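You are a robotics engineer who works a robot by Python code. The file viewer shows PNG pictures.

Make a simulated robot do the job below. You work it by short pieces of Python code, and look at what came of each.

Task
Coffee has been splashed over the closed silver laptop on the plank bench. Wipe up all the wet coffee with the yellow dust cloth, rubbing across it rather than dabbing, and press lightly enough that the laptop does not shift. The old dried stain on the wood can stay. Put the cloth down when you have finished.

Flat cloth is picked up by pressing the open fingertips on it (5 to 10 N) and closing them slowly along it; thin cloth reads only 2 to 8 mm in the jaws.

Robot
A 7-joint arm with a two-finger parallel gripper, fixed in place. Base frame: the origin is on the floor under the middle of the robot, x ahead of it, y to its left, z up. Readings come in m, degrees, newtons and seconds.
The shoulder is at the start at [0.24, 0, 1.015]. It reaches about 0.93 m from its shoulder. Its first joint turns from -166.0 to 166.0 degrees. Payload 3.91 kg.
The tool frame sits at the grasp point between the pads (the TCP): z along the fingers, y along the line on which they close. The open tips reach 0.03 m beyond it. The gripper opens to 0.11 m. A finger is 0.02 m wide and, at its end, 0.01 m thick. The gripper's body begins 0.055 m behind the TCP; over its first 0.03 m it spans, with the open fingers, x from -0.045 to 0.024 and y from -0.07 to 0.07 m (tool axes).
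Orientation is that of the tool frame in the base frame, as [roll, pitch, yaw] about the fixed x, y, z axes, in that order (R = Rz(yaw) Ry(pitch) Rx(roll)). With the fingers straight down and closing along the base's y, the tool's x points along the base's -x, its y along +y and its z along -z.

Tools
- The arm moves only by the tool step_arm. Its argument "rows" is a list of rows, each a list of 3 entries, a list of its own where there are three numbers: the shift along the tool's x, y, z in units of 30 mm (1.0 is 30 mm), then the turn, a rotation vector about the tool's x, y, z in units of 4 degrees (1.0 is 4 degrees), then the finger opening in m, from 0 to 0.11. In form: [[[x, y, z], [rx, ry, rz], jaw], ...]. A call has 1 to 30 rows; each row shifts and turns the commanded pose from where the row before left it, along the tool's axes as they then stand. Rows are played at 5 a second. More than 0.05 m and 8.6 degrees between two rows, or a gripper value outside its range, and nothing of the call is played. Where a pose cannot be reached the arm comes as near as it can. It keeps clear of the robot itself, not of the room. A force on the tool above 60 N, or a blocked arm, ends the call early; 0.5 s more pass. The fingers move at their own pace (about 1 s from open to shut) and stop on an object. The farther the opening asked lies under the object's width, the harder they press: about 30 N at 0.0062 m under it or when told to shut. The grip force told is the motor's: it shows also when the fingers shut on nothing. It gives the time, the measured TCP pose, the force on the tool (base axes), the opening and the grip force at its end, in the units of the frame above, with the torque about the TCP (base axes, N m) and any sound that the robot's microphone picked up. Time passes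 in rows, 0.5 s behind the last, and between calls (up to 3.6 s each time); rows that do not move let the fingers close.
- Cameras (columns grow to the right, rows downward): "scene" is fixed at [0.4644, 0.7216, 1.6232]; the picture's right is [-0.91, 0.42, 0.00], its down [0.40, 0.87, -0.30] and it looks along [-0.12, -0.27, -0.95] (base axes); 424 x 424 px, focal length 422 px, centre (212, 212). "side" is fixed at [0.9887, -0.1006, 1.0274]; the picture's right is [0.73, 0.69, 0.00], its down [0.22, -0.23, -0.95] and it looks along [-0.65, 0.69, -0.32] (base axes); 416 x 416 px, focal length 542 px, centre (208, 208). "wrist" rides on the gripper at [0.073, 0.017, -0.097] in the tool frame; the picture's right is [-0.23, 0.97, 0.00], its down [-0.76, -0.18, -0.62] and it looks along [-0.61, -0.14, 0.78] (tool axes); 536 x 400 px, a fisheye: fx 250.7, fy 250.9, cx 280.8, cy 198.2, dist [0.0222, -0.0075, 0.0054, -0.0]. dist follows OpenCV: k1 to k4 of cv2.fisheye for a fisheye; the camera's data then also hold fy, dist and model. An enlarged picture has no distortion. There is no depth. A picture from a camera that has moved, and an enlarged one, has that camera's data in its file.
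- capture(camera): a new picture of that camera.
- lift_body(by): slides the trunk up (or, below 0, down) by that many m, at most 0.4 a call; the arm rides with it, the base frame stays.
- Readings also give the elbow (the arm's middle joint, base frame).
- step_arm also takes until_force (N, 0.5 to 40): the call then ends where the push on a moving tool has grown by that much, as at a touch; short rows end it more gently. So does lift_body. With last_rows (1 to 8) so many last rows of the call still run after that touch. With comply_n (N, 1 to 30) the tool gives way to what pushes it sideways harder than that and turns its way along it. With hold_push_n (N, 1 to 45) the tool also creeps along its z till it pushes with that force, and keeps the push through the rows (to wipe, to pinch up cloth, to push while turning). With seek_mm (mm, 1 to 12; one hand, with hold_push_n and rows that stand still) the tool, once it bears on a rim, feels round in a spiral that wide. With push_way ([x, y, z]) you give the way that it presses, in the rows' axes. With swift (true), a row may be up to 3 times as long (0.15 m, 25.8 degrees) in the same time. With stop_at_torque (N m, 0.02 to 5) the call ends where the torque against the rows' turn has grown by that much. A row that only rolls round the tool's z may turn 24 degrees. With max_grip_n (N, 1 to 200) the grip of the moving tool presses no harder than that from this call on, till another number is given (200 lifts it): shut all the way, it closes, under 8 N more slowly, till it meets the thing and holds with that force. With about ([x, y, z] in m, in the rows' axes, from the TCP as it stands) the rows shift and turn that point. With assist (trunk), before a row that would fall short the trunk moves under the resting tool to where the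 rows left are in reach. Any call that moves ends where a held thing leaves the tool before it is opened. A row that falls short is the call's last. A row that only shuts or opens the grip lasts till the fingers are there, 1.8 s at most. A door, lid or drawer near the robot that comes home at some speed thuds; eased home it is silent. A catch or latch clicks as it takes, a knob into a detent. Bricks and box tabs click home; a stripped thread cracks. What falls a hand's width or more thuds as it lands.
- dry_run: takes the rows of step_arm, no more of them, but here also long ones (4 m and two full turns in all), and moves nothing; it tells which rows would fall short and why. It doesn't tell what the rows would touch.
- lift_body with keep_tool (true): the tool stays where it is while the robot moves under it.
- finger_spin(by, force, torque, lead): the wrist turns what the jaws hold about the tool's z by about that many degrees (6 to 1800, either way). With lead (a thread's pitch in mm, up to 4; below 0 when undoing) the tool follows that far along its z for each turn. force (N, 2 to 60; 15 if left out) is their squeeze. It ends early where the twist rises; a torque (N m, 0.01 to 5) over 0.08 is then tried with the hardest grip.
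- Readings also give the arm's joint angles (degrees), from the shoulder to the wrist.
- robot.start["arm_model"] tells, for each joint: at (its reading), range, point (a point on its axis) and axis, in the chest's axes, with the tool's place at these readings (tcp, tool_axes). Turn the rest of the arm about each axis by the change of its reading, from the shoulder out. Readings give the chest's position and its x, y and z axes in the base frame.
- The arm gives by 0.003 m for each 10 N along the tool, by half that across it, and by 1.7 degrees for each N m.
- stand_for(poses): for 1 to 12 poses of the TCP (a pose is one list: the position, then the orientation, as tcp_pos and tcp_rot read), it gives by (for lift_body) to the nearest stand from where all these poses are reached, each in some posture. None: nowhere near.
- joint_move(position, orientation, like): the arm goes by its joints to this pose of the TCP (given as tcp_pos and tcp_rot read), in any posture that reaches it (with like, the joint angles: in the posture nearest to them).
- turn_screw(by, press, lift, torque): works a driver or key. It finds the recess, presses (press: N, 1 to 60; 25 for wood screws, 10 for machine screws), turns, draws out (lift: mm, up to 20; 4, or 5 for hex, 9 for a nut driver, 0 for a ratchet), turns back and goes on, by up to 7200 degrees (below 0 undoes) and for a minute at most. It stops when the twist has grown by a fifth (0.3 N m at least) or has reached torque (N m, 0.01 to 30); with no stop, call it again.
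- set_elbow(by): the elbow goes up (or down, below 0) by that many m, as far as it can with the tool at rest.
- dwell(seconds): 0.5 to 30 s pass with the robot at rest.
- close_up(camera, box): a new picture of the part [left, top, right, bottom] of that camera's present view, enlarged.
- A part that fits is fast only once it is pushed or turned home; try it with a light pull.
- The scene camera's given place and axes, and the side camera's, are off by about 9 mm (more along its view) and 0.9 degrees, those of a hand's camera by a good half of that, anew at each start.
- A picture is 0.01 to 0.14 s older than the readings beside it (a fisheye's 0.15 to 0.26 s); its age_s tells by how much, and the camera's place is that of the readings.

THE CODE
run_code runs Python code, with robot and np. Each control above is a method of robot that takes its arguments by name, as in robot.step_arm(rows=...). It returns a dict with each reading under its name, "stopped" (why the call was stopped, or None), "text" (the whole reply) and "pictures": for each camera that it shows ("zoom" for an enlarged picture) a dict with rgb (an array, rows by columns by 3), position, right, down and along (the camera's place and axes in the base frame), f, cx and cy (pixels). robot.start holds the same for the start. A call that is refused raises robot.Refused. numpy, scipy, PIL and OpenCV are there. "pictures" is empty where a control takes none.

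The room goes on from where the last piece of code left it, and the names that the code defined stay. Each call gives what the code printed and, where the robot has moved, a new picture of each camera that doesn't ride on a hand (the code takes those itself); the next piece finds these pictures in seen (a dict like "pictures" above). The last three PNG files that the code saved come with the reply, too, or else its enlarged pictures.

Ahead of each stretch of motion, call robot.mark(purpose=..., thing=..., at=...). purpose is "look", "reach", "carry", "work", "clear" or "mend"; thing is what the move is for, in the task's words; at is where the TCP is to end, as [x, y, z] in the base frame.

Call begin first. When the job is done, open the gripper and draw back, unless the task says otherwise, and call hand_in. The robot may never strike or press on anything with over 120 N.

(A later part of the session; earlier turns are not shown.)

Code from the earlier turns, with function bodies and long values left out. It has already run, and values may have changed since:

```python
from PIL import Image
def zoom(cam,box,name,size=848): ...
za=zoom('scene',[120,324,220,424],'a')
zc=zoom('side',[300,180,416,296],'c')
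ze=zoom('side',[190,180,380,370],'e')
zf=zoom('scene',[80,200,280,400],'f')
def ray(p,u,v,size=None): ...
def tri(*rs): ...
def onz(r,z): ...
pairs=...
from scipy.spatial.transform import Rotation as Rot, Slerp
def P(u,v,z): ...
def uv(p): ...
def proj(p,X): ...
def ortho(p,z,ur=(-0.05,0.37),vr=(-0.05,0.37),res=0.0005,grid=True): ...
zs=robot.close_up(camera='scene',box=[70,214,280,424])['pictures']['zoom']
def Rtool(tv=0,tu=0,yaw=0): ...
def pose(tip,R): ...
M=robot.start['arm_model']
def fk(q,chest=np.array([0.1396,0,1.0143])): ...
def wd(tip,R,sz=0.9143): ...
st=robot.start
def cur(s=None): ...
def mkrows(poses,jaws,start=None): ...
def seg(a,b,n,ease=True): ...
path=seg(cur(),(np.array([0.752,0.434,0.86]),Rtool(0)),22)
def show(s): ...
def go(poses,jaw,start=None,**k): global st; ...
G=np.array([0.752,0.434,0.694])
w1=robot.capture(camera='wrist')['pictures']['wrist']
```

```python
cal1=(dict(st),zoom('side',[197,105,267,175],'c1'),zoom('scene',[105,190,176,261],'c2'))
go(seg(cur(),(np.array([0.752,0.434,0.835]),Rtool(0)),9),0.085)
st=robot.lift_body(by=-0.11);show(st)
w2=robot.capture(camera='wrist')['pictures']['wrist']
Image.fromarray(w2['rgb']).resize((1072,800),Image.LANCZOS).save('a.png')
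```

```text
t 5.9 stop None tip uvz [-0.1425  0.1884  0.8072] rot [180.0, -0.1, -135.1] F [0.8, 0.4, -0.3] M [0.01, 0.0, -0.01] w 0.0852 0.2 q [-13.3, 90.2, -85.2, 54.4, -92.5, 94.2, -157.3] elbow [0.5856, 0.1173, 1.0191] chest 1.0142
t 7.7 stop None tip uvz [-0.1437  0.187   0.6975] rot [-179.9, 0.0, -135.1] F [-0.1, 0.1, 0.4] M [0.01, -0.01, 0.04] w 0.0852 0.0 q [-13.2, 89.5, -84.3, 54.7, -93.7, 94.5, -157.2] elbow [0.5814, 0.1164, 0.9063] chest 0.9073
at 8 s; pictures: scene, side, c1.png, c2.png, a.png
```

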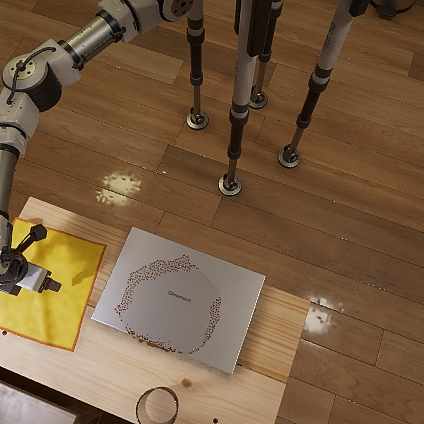

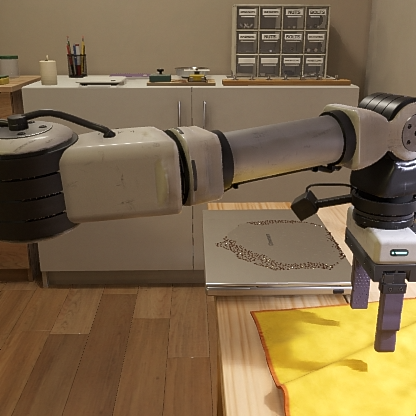

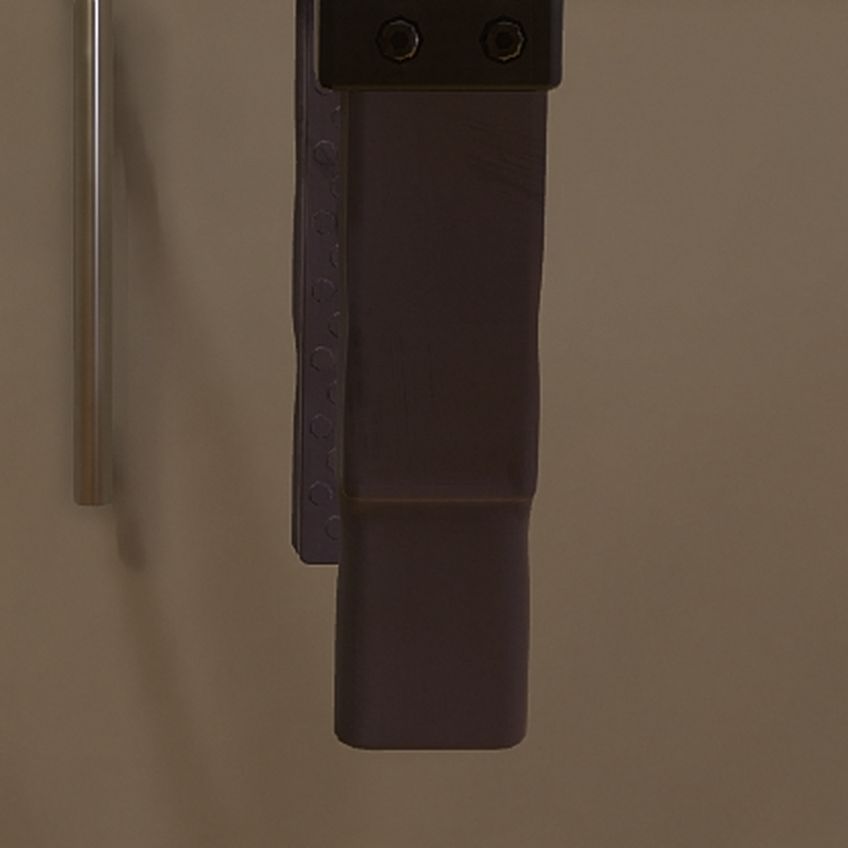

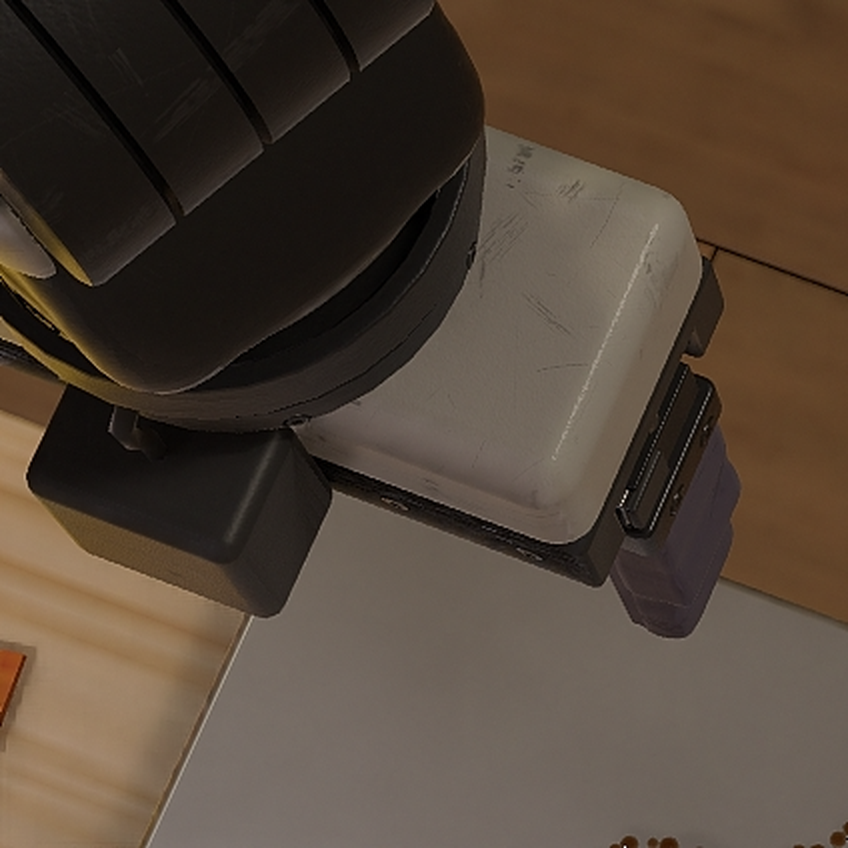

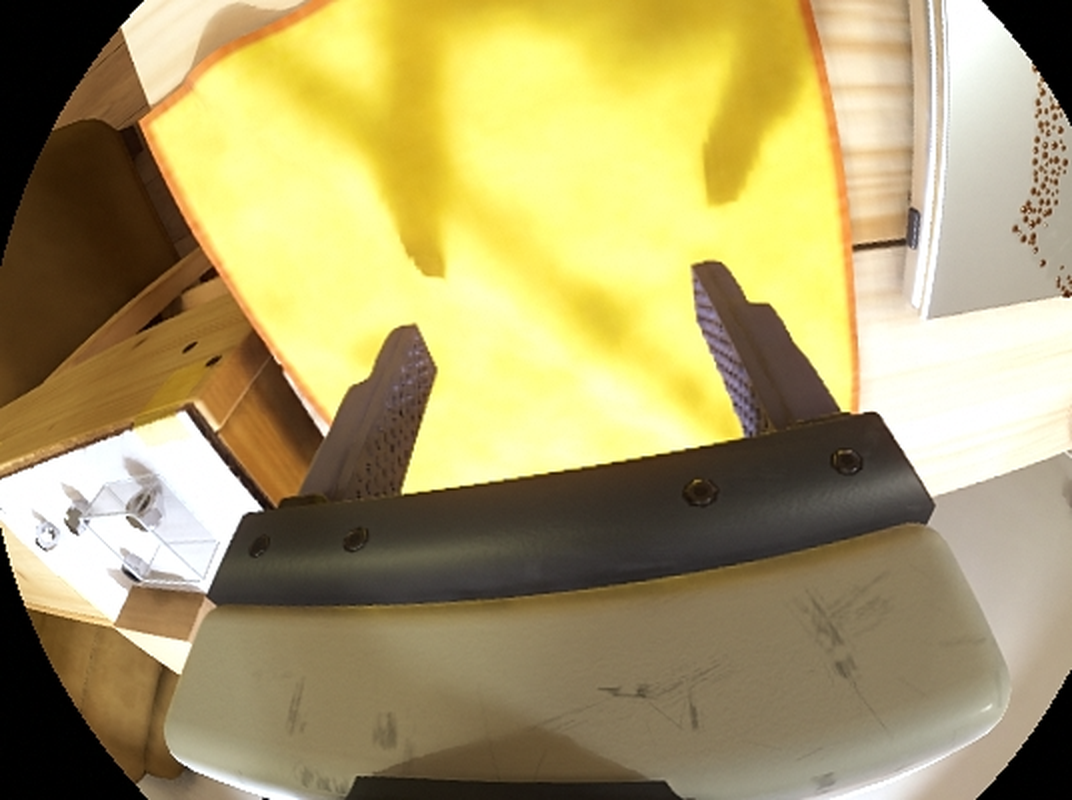

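```python
cal2=(dict(st),zoom('side',[326,270,416,360],'c3'))
p,R=cur()
go(seg(cur(),(np.array([0.752,0.434,0.680]),Rtool(0)),12,ease=False),0.085,until_force=4)
_=zoom('side',[266,266,416,416],'a')
```

```text
t 10.2 stop stopped in row 10: the force on the tool changed by as much as was asked; the commanded pose now lies on the row's line, as far along as the tool got tip uvz [-0.1439  0.1878  0.6643] rot [180.0, 0.0, -135.1] F [0.6, -0.7, 0.3] M [0.01, 0.0, 0.01] w 0.0852 0.0 q [-13.2, 87.2, -85.7, 54.7, -94.8, 92.0, -157.3] elbow [0.5813, 0.1141, 0.8918] chest 0.9072
at 10 s; pictures: scene, side, c3.png, a.png
```

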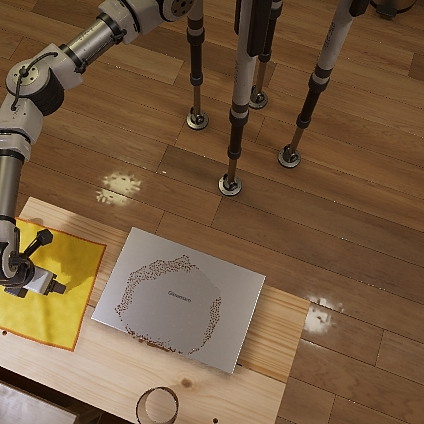

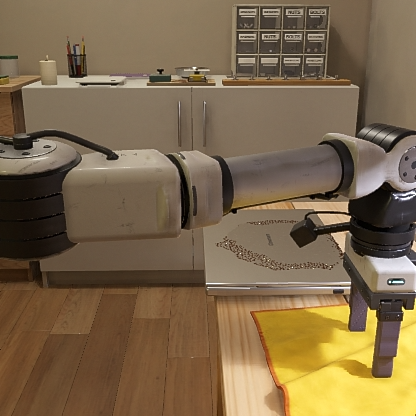

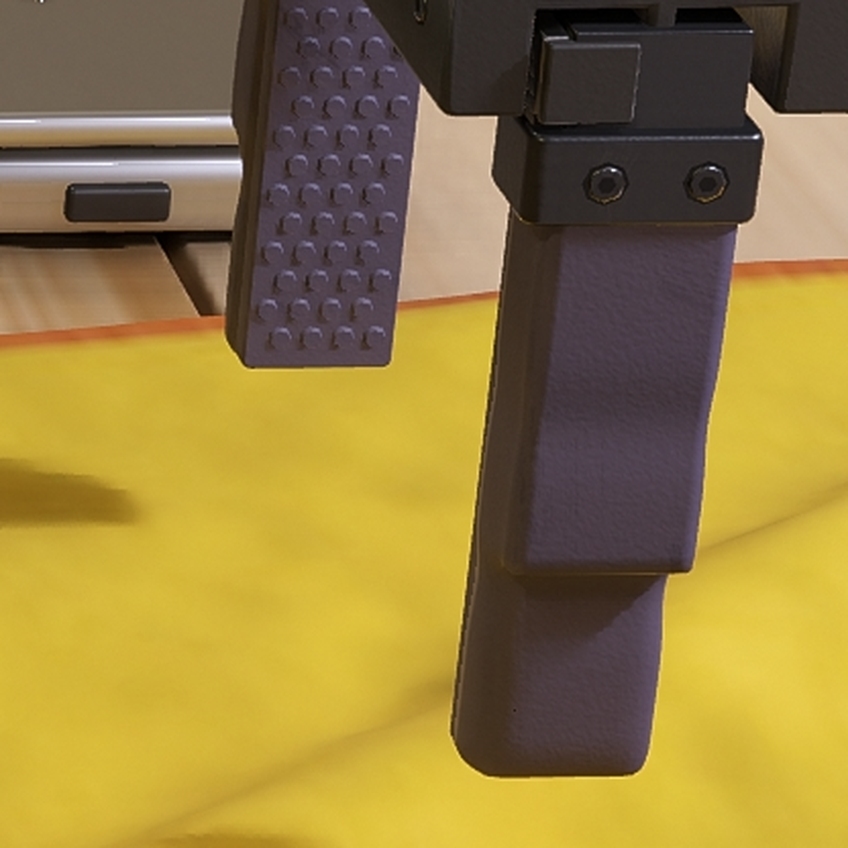

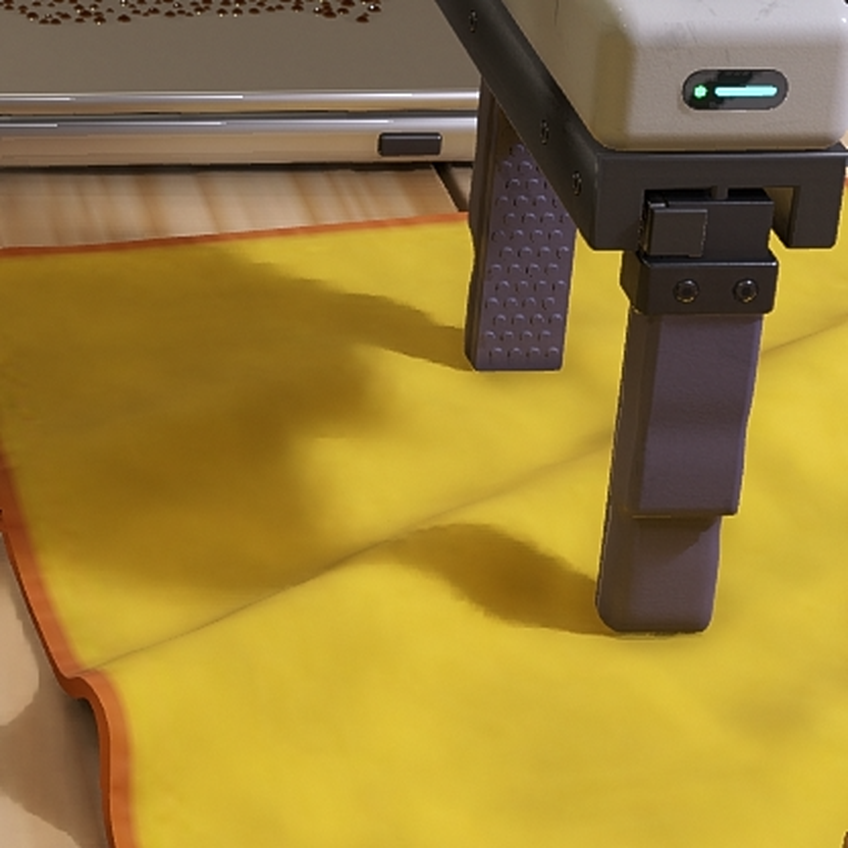

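```python
cal3=(dict(st),_)
robot.mark(purpose='reach',thing='yellow dust cloth',at=st['tcp_pos'])
jaws=[0.085]*4+list(np.linspace(0.080,0.0,16))+[0,0]
st=robot.step_arm(rows=[[[0,0,0],[0,0,0],float(j)] for j in jaws],hold_push_n=7);show(st);print(st['text'])
_=zoom('side',[266,266,416,416],'a')
def wrist(name='b'):
    w=robot.capture(camera='wrist')['pictures']['wrist']
    Image.fromarray(w['rgb']).resize((1072,800),Image.LANCZOS).save(name+'.png');return w
w=wrist()
```

```text
t 15.0 stop None tip uvz [-0.1441  0.1884  0.6641] rot [179.8, 0.3, -135.2] F [-0.3, 0.3, 7.2] M [-0.03, -0.01, -0.01] w 0.0078 22.1 q [-12.9, 87.1, -85.8, 54.9, -94.8, 91.5, -157.1] elbow [0.581, 0.1154, 0.8902] chest 0.9074
clock: 15.0
tcp_pos: [0.7524, 0.4351, 0.6941]
tcp_rot: [179.8, 0.3, -135.2]
wrist_force: [-0.3, 0.3, 7.2]
mean force: [-0.35, -0.45, 6.97]
moment: [-0.03, -0.01, -0.01]
gripper_width: 0.0078
grasp_force: 22.1
joint angles: [-12.9, 87.1, -85.8, 54.9, -94.8, 91.5, -157.1]
elbow: [0.581, 0.1154, 0.8902]
joints allow a turn about the tool's z of: [330.0, -10.0]
trunk travel left (down, up): [-0.421, 0.261]
chest position: [0.1404, -0.0005, 0.9074]
chest axes: [[1.0, 0.0, 0.0006], [0.0, 1.0, 0.0004], [-0.0006, -0.0004, 1.0]]
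at 15 s; pictures: scene, side, a.png, b.png
```

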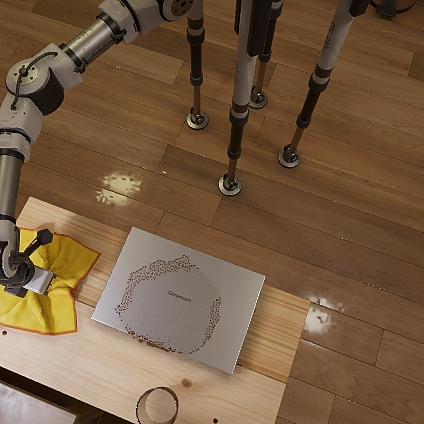

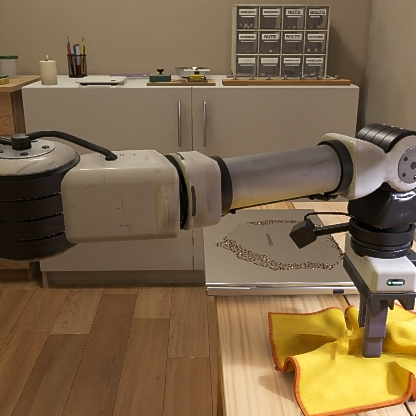

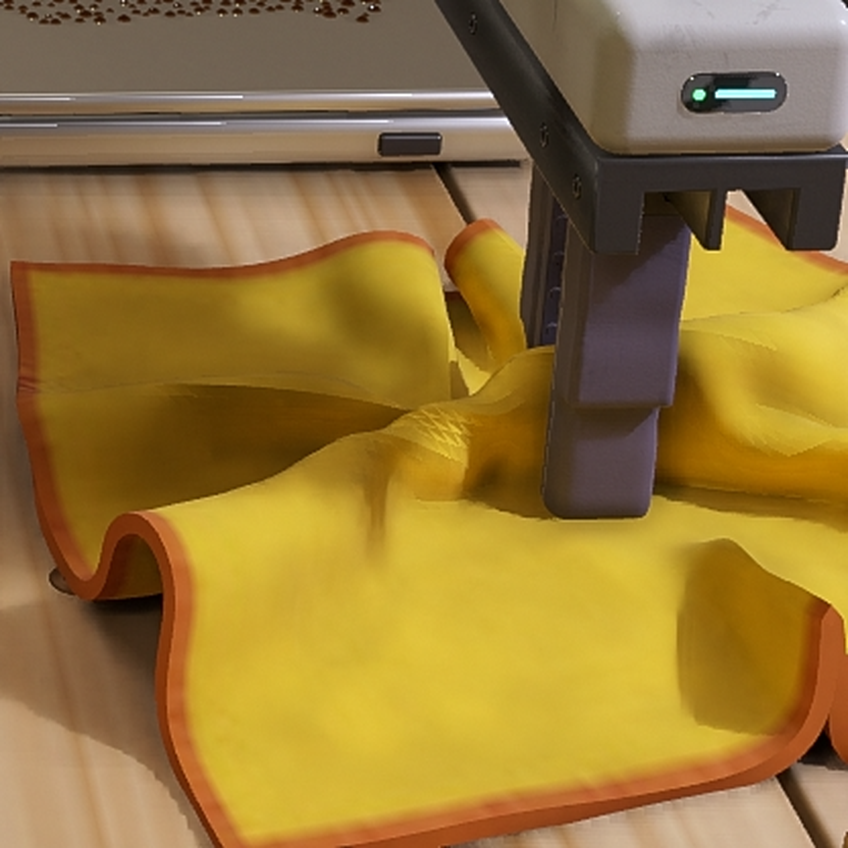

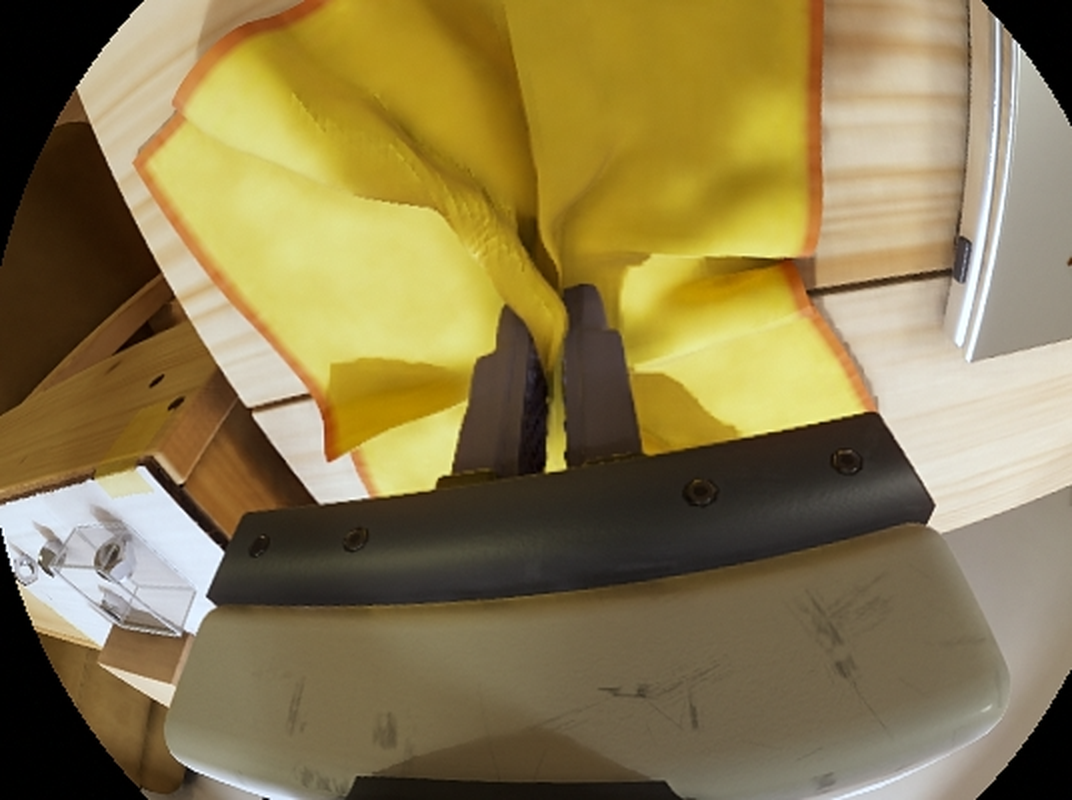

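```python
from scipy.optimize import least_squares
def tp(s,x,y,z=0.03):
    p,R=cur(s);return p+R.apply([x,y,z])
def adj(p,d):
    q=dict(p);R=Rot.from_rotvec(d[3:6]);q['position']=p['position']+d[:3]
    for k in('right','down','along'):q[k]=R.apply(p[k])
    return q
def px(p,X,size=848):
    a=np.array(proj(p,X));return a*size/p['rgb'].shape[1]
h=0.0426
side_obs=[(cal1[1],tp(cal1[0],0,-h-0.009),(432,748)),(cal1[1],tp(cal1[0],0.01,h),(300,563)),
 (cal2[1],tp(cal2[0],0,h),(317,366)),(cal2[1],tp(cal2[0],0,-h-0.009),(562,776)),
 (cal3[1],tp(cal3[0],0,h),(519,370)),(cal3[1],tp(cal3[0],0,-h-0.009),(660,632))]
scene_obs=[(cal1[2],tp(cal1[0],-0.009,h+0.009),(684,634))]
wobs={'A':(445,157),'B':(537,427),'C':(914,356),'D':(938,85)}
def corners(x):
    u0,v0,th,L,W,z=x
    a=np.array([np.cos(th),np.sin(th)]);b=np.array([-np.sin(th),np.cos(th)]);o=np.array([u0,v0])
    return {k:P(*(o+i*L*a+j*W*b),z) for k,(i,j) in {'A':(0,0),'B':(0,1),'C':(1,1),'D':(1,0)}.items()}
def err(p,X,uvp,size=848):
    return (px(p,X,size)-np.array(uvp))*p['rgb'].shape[1]/size/p['f']*np.linalg.norm(X-p['position'])
def res(x):
    ds,dd,dw=x[:6],x[6:12],x[12:18];C=corners(x[18:24]);r=[]
    for d,k in((ds,1),(dd,1),(dw,0.6)): r+=list(d[:3]/0.006/k)+list(d[3:]/np.radians(0.55)/k)
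    for p,X,o in side_obs:r+=list(err(adj(p,dd),X,o)/0.001)
    for p,X,o in scene_obs:r+=list(err(adj(p,ds),X,o)/0.002)
    for k in 'ABCD':
        r+=list(err(adj(zf,ds),C[k],pairs[k][0])/0.001)+list(err(adj(ze,dd),C[k],pairs[k][1])/0.001)+list(err(adj(w1,dw),C[k],wobs[k],1072)/0.0012)
    r+=list(err(adj(w1,dw),tp(cal1[0],0.01,h),(692,263),1072)/0.001)+list(err(adj(w1,dw),tp(cal1[0],0.01,-h),(415,324),1072)/0.001)
    return np.array(r)
sol=least_squares(res,np.r_[np.zeros(18),0,0,0,0.322,0.22,0.684],x_scale=0.01)
dS,dD,dW=sol.x[:6],sol.x[6:12],sol.x[12:18]
print(sol.cost,dS,dD,dW,sol.x[18:],np.sqrt(np.diag(np.linalg.inv(sol.jac.T@sol.jac)))[18:])
for k,c in corners(sol.x[18:]).items():print(k,uv(c))
for k in('knot','clothc'):
    X,e=tri(ray(adj(zf,dS),*pairs[k][0],848),ray(adj(ze,dD),*pairs[k][1],848));print(k,uv(X),e)
X,e=tri(ray(adj(za,dS),312,728,848),ray(adj(zc,dD),668,90,848));print('rim',uv(X),e)
for o in[(108,117),(120,126),(176,161),(228,175),(280,196),(405,236),(424,226)]:print(uv(onz(ray(adj(za,dS),*o,848),0.661)))
Image.fromarray(ortho(adj(zs,dS),sol.x[23])).save('a.png')
```

```text
10.038175709600102 [-0.0009  0.0008  0.0051 -0.0058  0.0035  0.0012] [ 0.0056 -0.0005  0.0028  0.0004 -0.0022 -0.0013] [-0.0008  0.0017  0.0056  0.0026  0.0001 -0.0055] [-0.0029 -0.0008  0.0005  0.3247  0.2206  0.6853] [0.0012 0.0008 0.0036 0.0014 0.0009 0.001 ]
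A [-0.0029 -0.0008  0.6853]
B [-0.003   0.2198  0.6853]
C [0.3217 0.22   0.6853]
D [ 0.3218 -0.0006  0.6853]
knot [0.2376 0.2711 0.6644] [0.0004, 0.0004]
clothc [-0.0469  0.0575  0.665 ] [0.0, 0.0]
rim [0.2051 0.3274 0.7547] [0.0007, 0.0007]
[0.0934 0.2272 0.661 ]
[0.0972 0.2281 0.661 ]
[0.1143 0.231  0.661 ]
[0.1282 0.2294 0.661 ]
[0.1427 0.2295 0.661 ]
[0.1766 0.2272 0.661 ]
[0.1802 0.2232 0.661 ]
at 15 s; pictures: a.png
```

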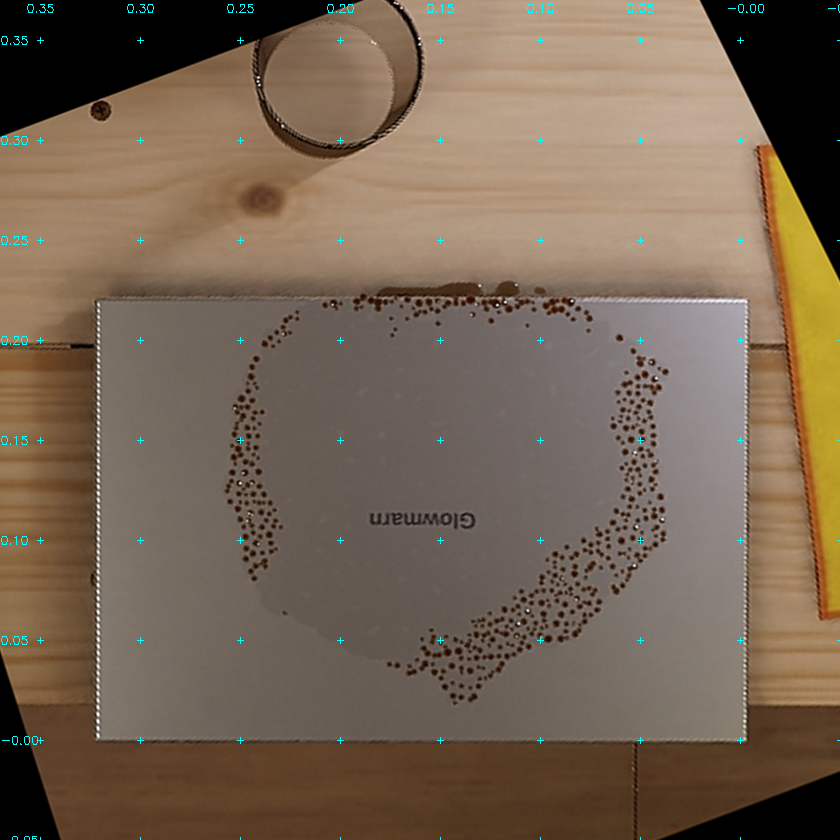

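```python
from scipy.interpolate import CubicSpline
def TP(u,v,z,tv=0,tu=0,yaw=0):
    R=Rtool(tv,tu,yaw);return (P(u,v,z)-0.03*R.apply([0,0,1]),R)
def tipuv(s=None):
    p,R=cur(s);return uv(p+0.03*R.apply([0,0,1]))
def bez(ctrl,n,ease=True):
    ctrl=np.array(ctrl,float);t=np.arange(1,n+1)/n
    if ease:t=0.5*t+0.5*(0.5-0.5*np.cos(np.pi*t))
    out=[]
    for s in t:
        c=ctrl.copy()
        while len(c)>1:c=c[:-1]*(1-s)+c[1:]*s
        out.append(TP(*c[0]))
    return out
t0=tipuv()
robot.mark(purpose='carry',thing='yellow dust cloth',at=TP(0.06,0.075,0.688)[0].tolist())
go(bez([t0,[t0[0],t0[1],0.84],[-0.10,0.16,0.85],[0.05,0.085,0.815]],14),0)
_=zoom('side',[150,120,350,320],'a');w=wrist()
```

```text
t 18.3 stop None tip uvz [0.0518 0.0863 0.8121] rot [-179.6, -0.1, -135.2] F [-0.1, 0.3, -0.4] M [0.01, -0.01, -0.02] w 0.0031 7.5 q [-18.8, 100.8, -81.7, 78.5, -81.0, 100.4, -125.9] elbow [0.5619, 0.1436, 0.9806] chest 0.9073
at 19 s; pictures: scene, side, a.png, b.png
```

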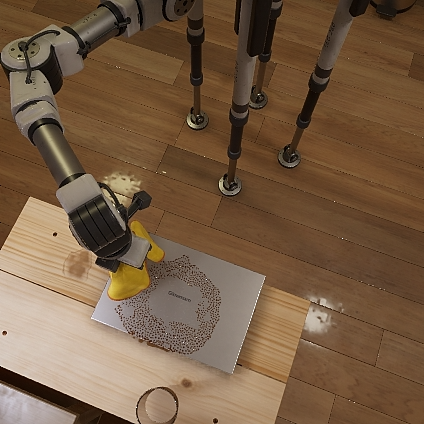

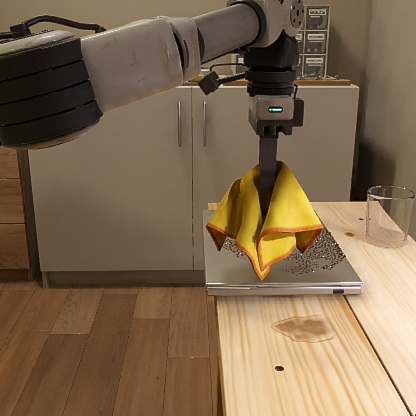

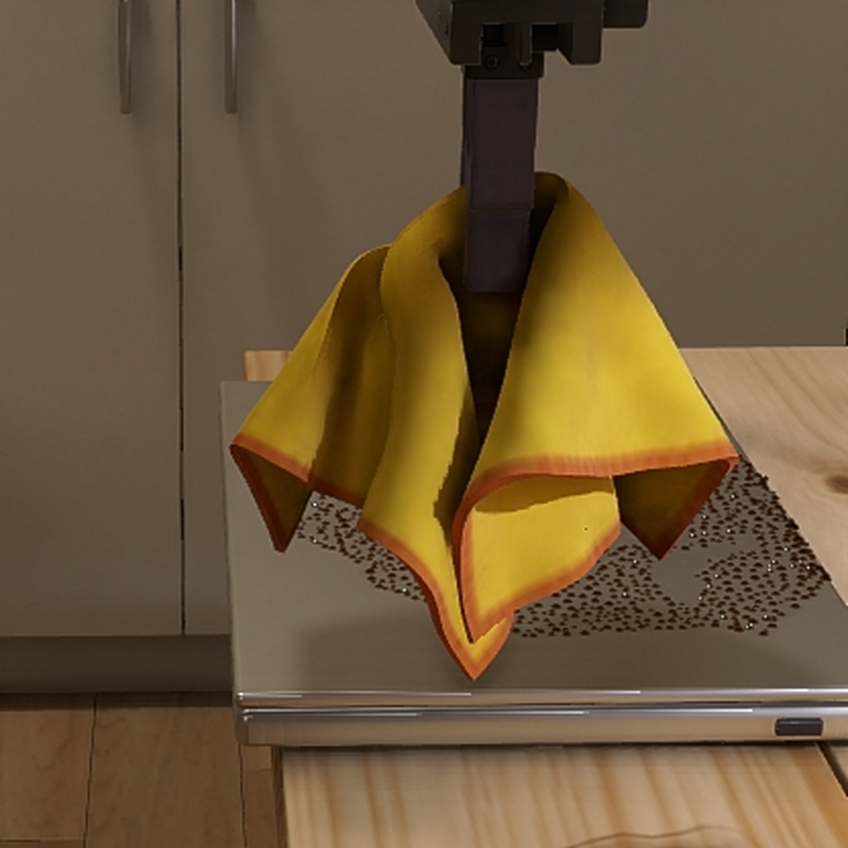

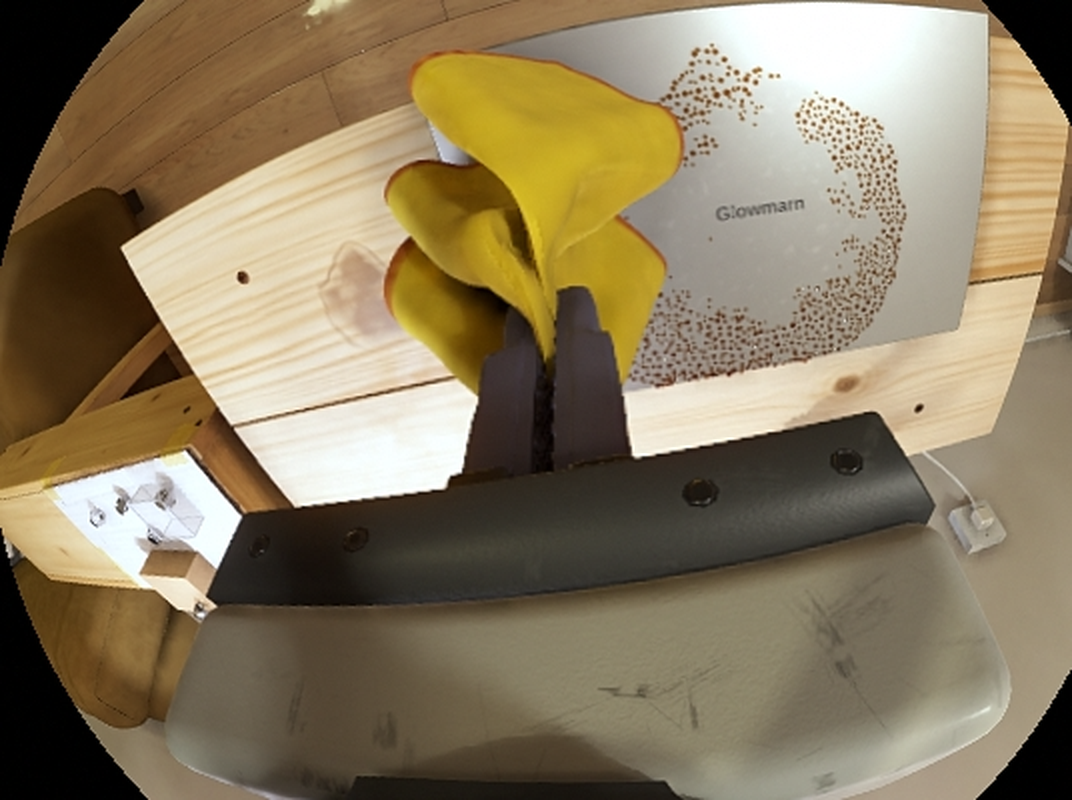

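```python
t0=tipuv()
go(bez([t0,[0.06,0.08,0.77],[0.062,0.075,0.712]],7),0)
go(seg(cur(),TP(0.062,0.075,0.680),12,ease=False),0,until_force=2.5)
_=zoom('side',[160,150,360,350],'a');w=wrist()
```

```text
t 24.6 stop None tip uvz [0.0607 0.0718 0.7118] rot [179.7, -0.2, -135.3] F [0.6, -0.2, 0.8] M [0.0, -0.02, 0.01] w 0.0031 7.8 q [-17.3, 93.4, -87.7, 85.2, -86.4, 92.5, -122.1] elbow [0.572, 0.137, 0.9286] chest 0.9073
t 27.4 stop stopped in row 11: the force on the tool changed by as much as was asked; the commanded pose now lies on the row's line, as far along as the tool got tip uvz [0.0602 0.0756 0.6923] rot [-179.9, -0.1, -134.7] F [-0.5, -0.3, 2.4] M [0.0, -0.03, 0.02] w 0.0031 7.8 q [-17.6, 92.1, -89.3, 84.9, -87.9, 91.1, -122.7] elbow [0.5716, 0.141, 0.9204] chest 0.9073
at 28 s; pictures: scene, side, a.png, b.png
```

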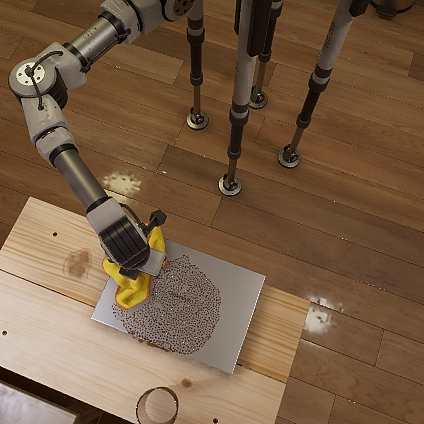

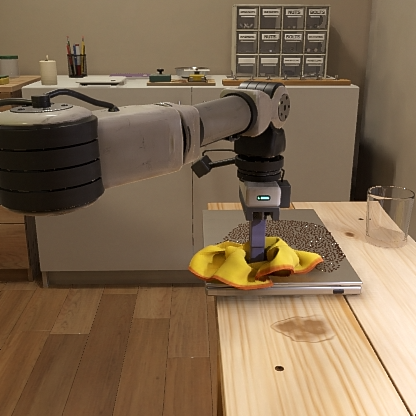

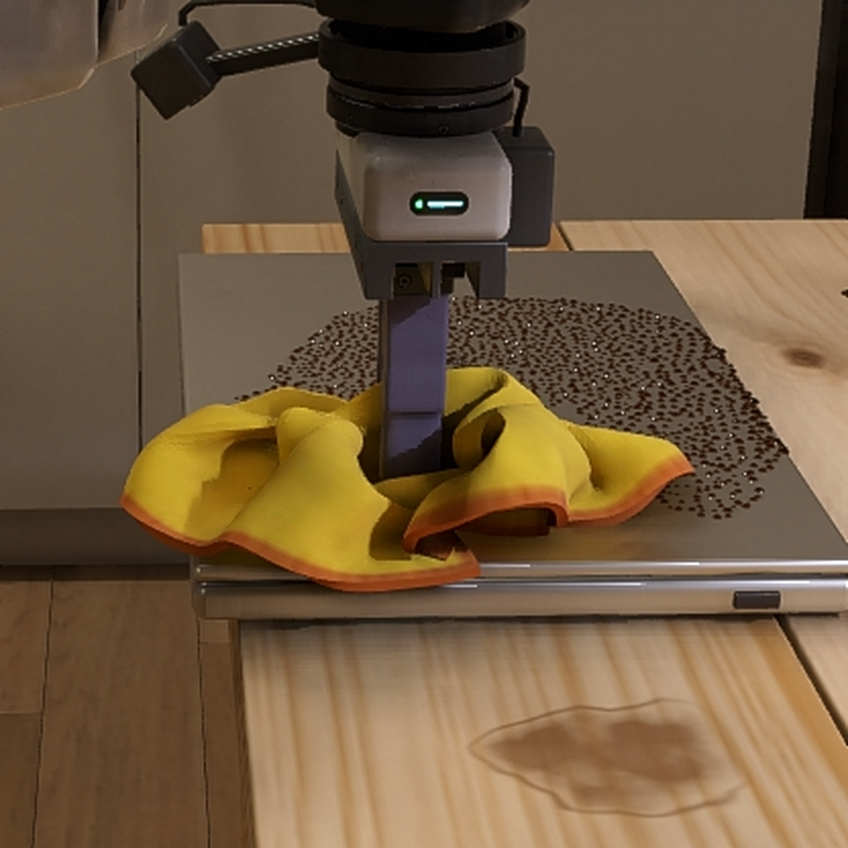

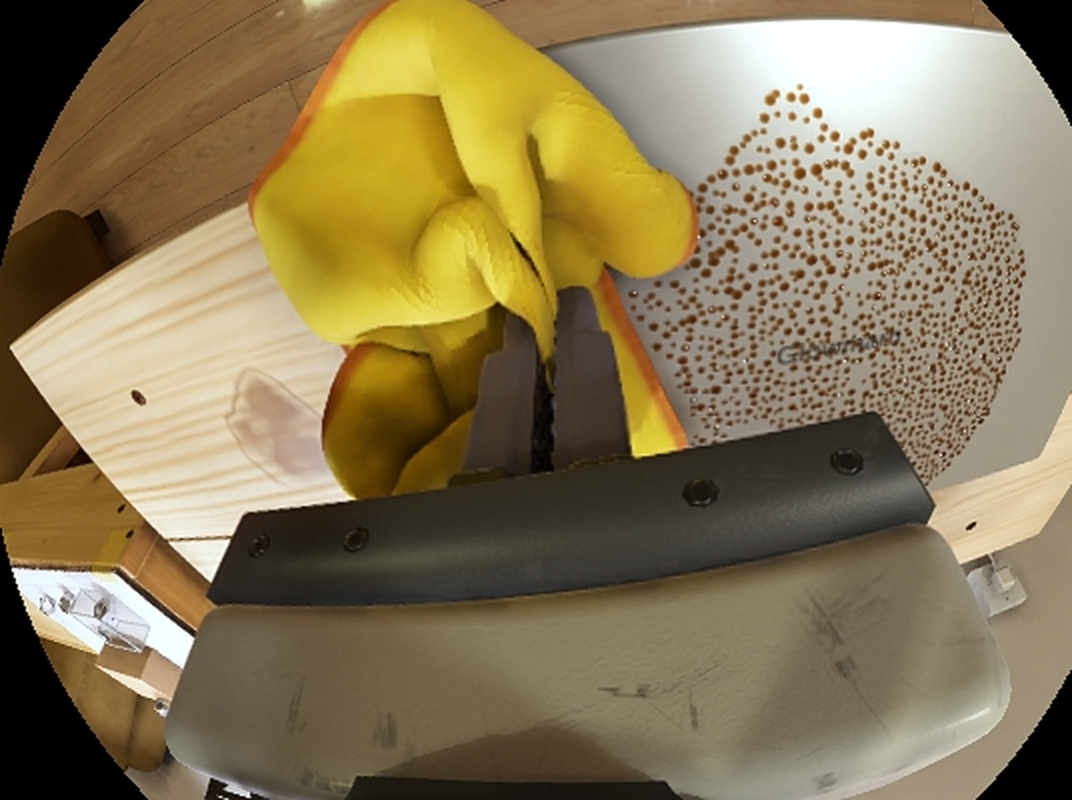

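```python
def poly(pts,step=0.014,smooth=1):
    pts=np.array(pts,float);d=np.r_[0,np.cumsum(np.linalg.norm(np.diff(pts[:,:2],axis=0),axis=1))]
    n=int(np.ceil(d[-1]/step));s=np.linspace(0,d[-1],n+1)
    q=np.column_stack([np.interp(s,d,pts[:,k]) for k in range(pts.shape[1])])
    for _ in range(smooth): q[1:-1]=0.25*q[:-2]+0.5*q[1:-1]+0.25*q[2:]
    return q
def rub(q,push=3.5,**k):
    ps=[TP(*x) for x in q]
    robot.mark(purpose='work',thing='wet coffee on the laptop' if q[-1][2]>0.68 else 'wet coffee on the bench',at=ps[-1][0].tolist())
    return go(ps[1:],0,start=ps[0],hold_push_n=push,**k)
def lid(name='a',z=0.6853):
    p=robot.close_up(camera='scene',box=[70,214,280,424])['pictures']['zoom']
    Image.fromarray(ortho(adj(p,dS),z)).save(name+'.png');return p
t0=tipuv();z=t0[2]
rub(poly([t0,[0.085,0.05,z],[0.13,0.035,z],[0.18,0.04,z],[0.265,0.055,z]],0.012))
print(st['text'])
_=lid();w=wrist();_=zoom('side',[160,150,360,350],'c')
```

```text
t 32.5 stop None tip uvz [0.2664 0.0516 0.6919] rot [-180.0, 0.0, -134.6] F [0.3, -0.4, 3.8] M [-0.05, -0.07, 0.0] w 0.0031 7.7 q [-45.8, 92.4, -90.5, 65.8, -87.7, 90.7, -113.8] elbow [0.466, 0.2807, 0.9223] chest 0.9073
clock: 32.5
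tcp_pos: [0.3658, 0.6295, 0.7219]
tcp_rot: [-180.0, 0.0, -134.6]
wrist_force: [0.3, -0.4, 3.8]
moment: [-0.05, -0.07, 0.0]
gripper_width: 0.0031
grasp_force: 7.7
joint angles: [-45.8, 92.4, -90.5, 65.8, -87.7, 90.7, -113.8]
elbow: [0.466, 0.2807, 0.9223]
joints allow a turn about the tool's z of: [280.0, -50.0]
trunk travel left (down, up): [-0.421, 0.261]
chest position: [0.1407, -0.0004, 0.9073]
chest axes: [[1.0, -0.0001, 0.0002], [0.0001, 1.0, 0.0002], [-0.0002, -0.0002, 1.0]]
at 33 s; pictures: scene, side, a.png, b.png, c.png
```

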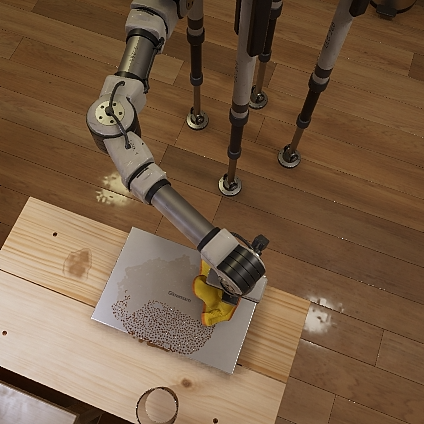

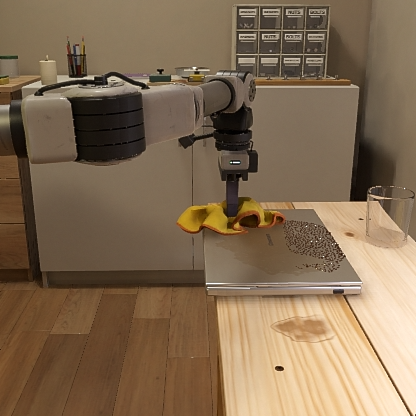

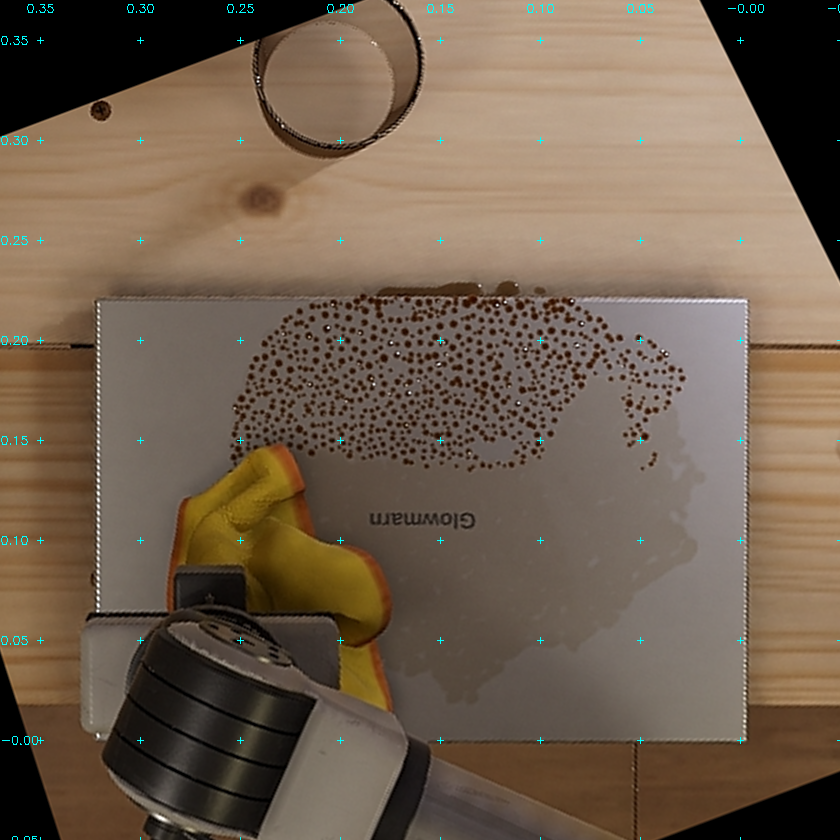

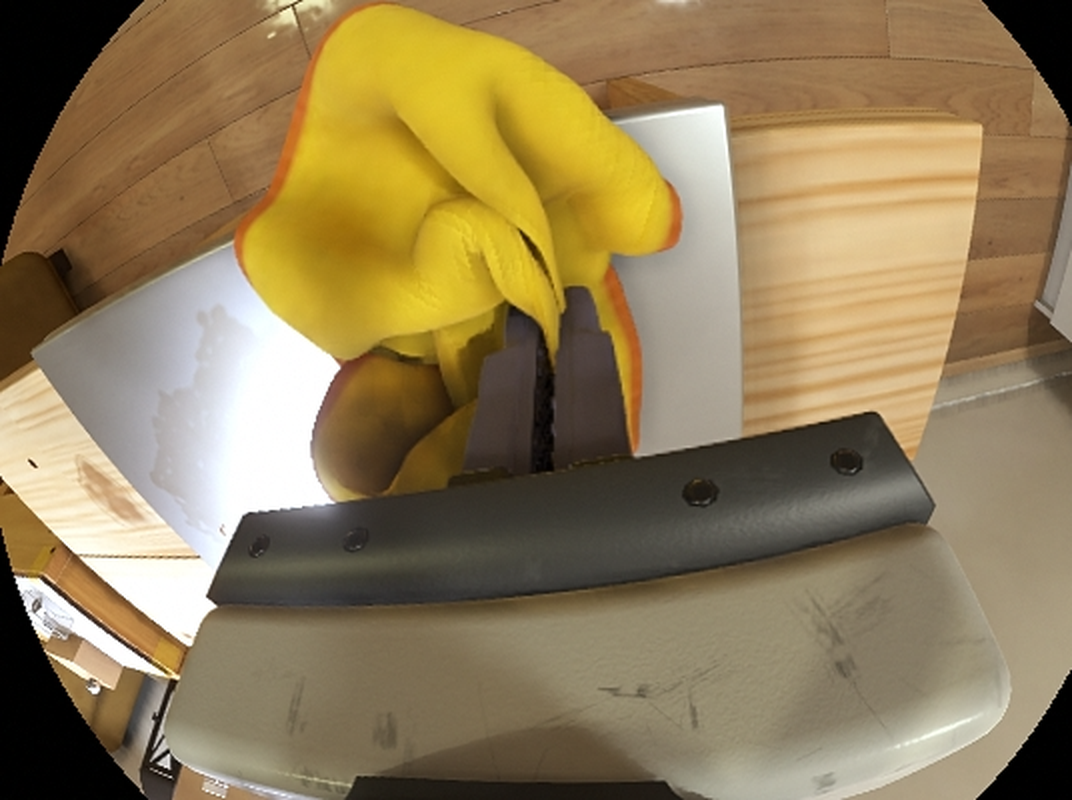

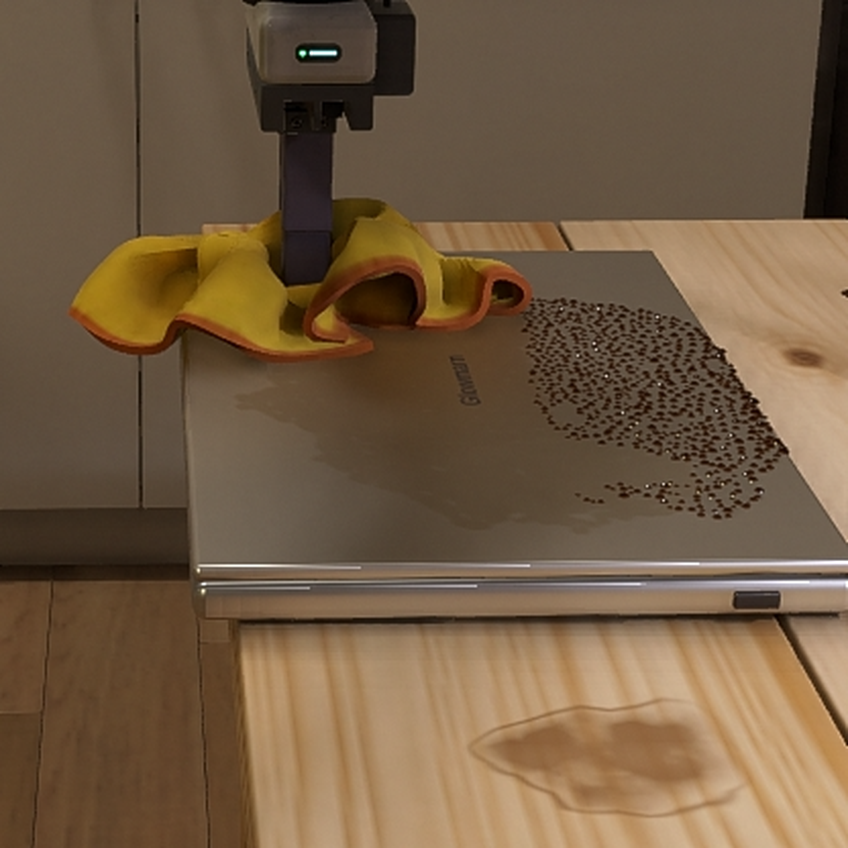

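```python
L1=robot.close_up(camera='scene',box=[70,214,280,424])['pictures']['zoom']
t0=tipuv();z=t0[2]
def zt(tv): return z+0.008*np.sin(np.radians(tv))
q=poly([[*t0,0],[0.275,0.083,z,0],[0.025,0.083,z,0],[0.018,0.115,zt(5),5],[0.28,0.115,zt(5),5]],0.016)
print(len(q),max(wd(P(*x[:3]),Rtool(x[3])) for x in q))
k=int(np.argmin(q[:,0]))
rub(q[:k+1],4);L2=lid('b');rub(q[k:],4)
L3=lid();_=zoom('side',[170,150,370,350],'c')
```

```text
38 0.6855
t 36.9 stop None tip uvz [0.0243 0.1001 0.6919] rot [179.7, 2.2, -134.5] F [-1.3, -0.7, 2.7] M [-0.04, -0.01, -0.05] w 0.0031 7.4 q [-14.3, 93.0, -90.4, 83.3, -88.6, 88.5, -127.8] elbow [0.5797, 0.124, 0.9257] chest 0.9073
t 41.0 stop None tip uvz [0.279  0.1171 0.691 ] rot [179.9, 4.8, -134.9] F [-0.3, -1.5, 4.1] M [-0.08, -0.04, -0.03] w 0.0031 7.8 q [-53.8, 92.7, -92.2, 47.4, -90.5, 87.4, -123.8] elbow [0.4247, 0.3096, 0.9232] chest 0.9073
at 41 s; pictures: scene, side, b.png, a.png, c.png
```

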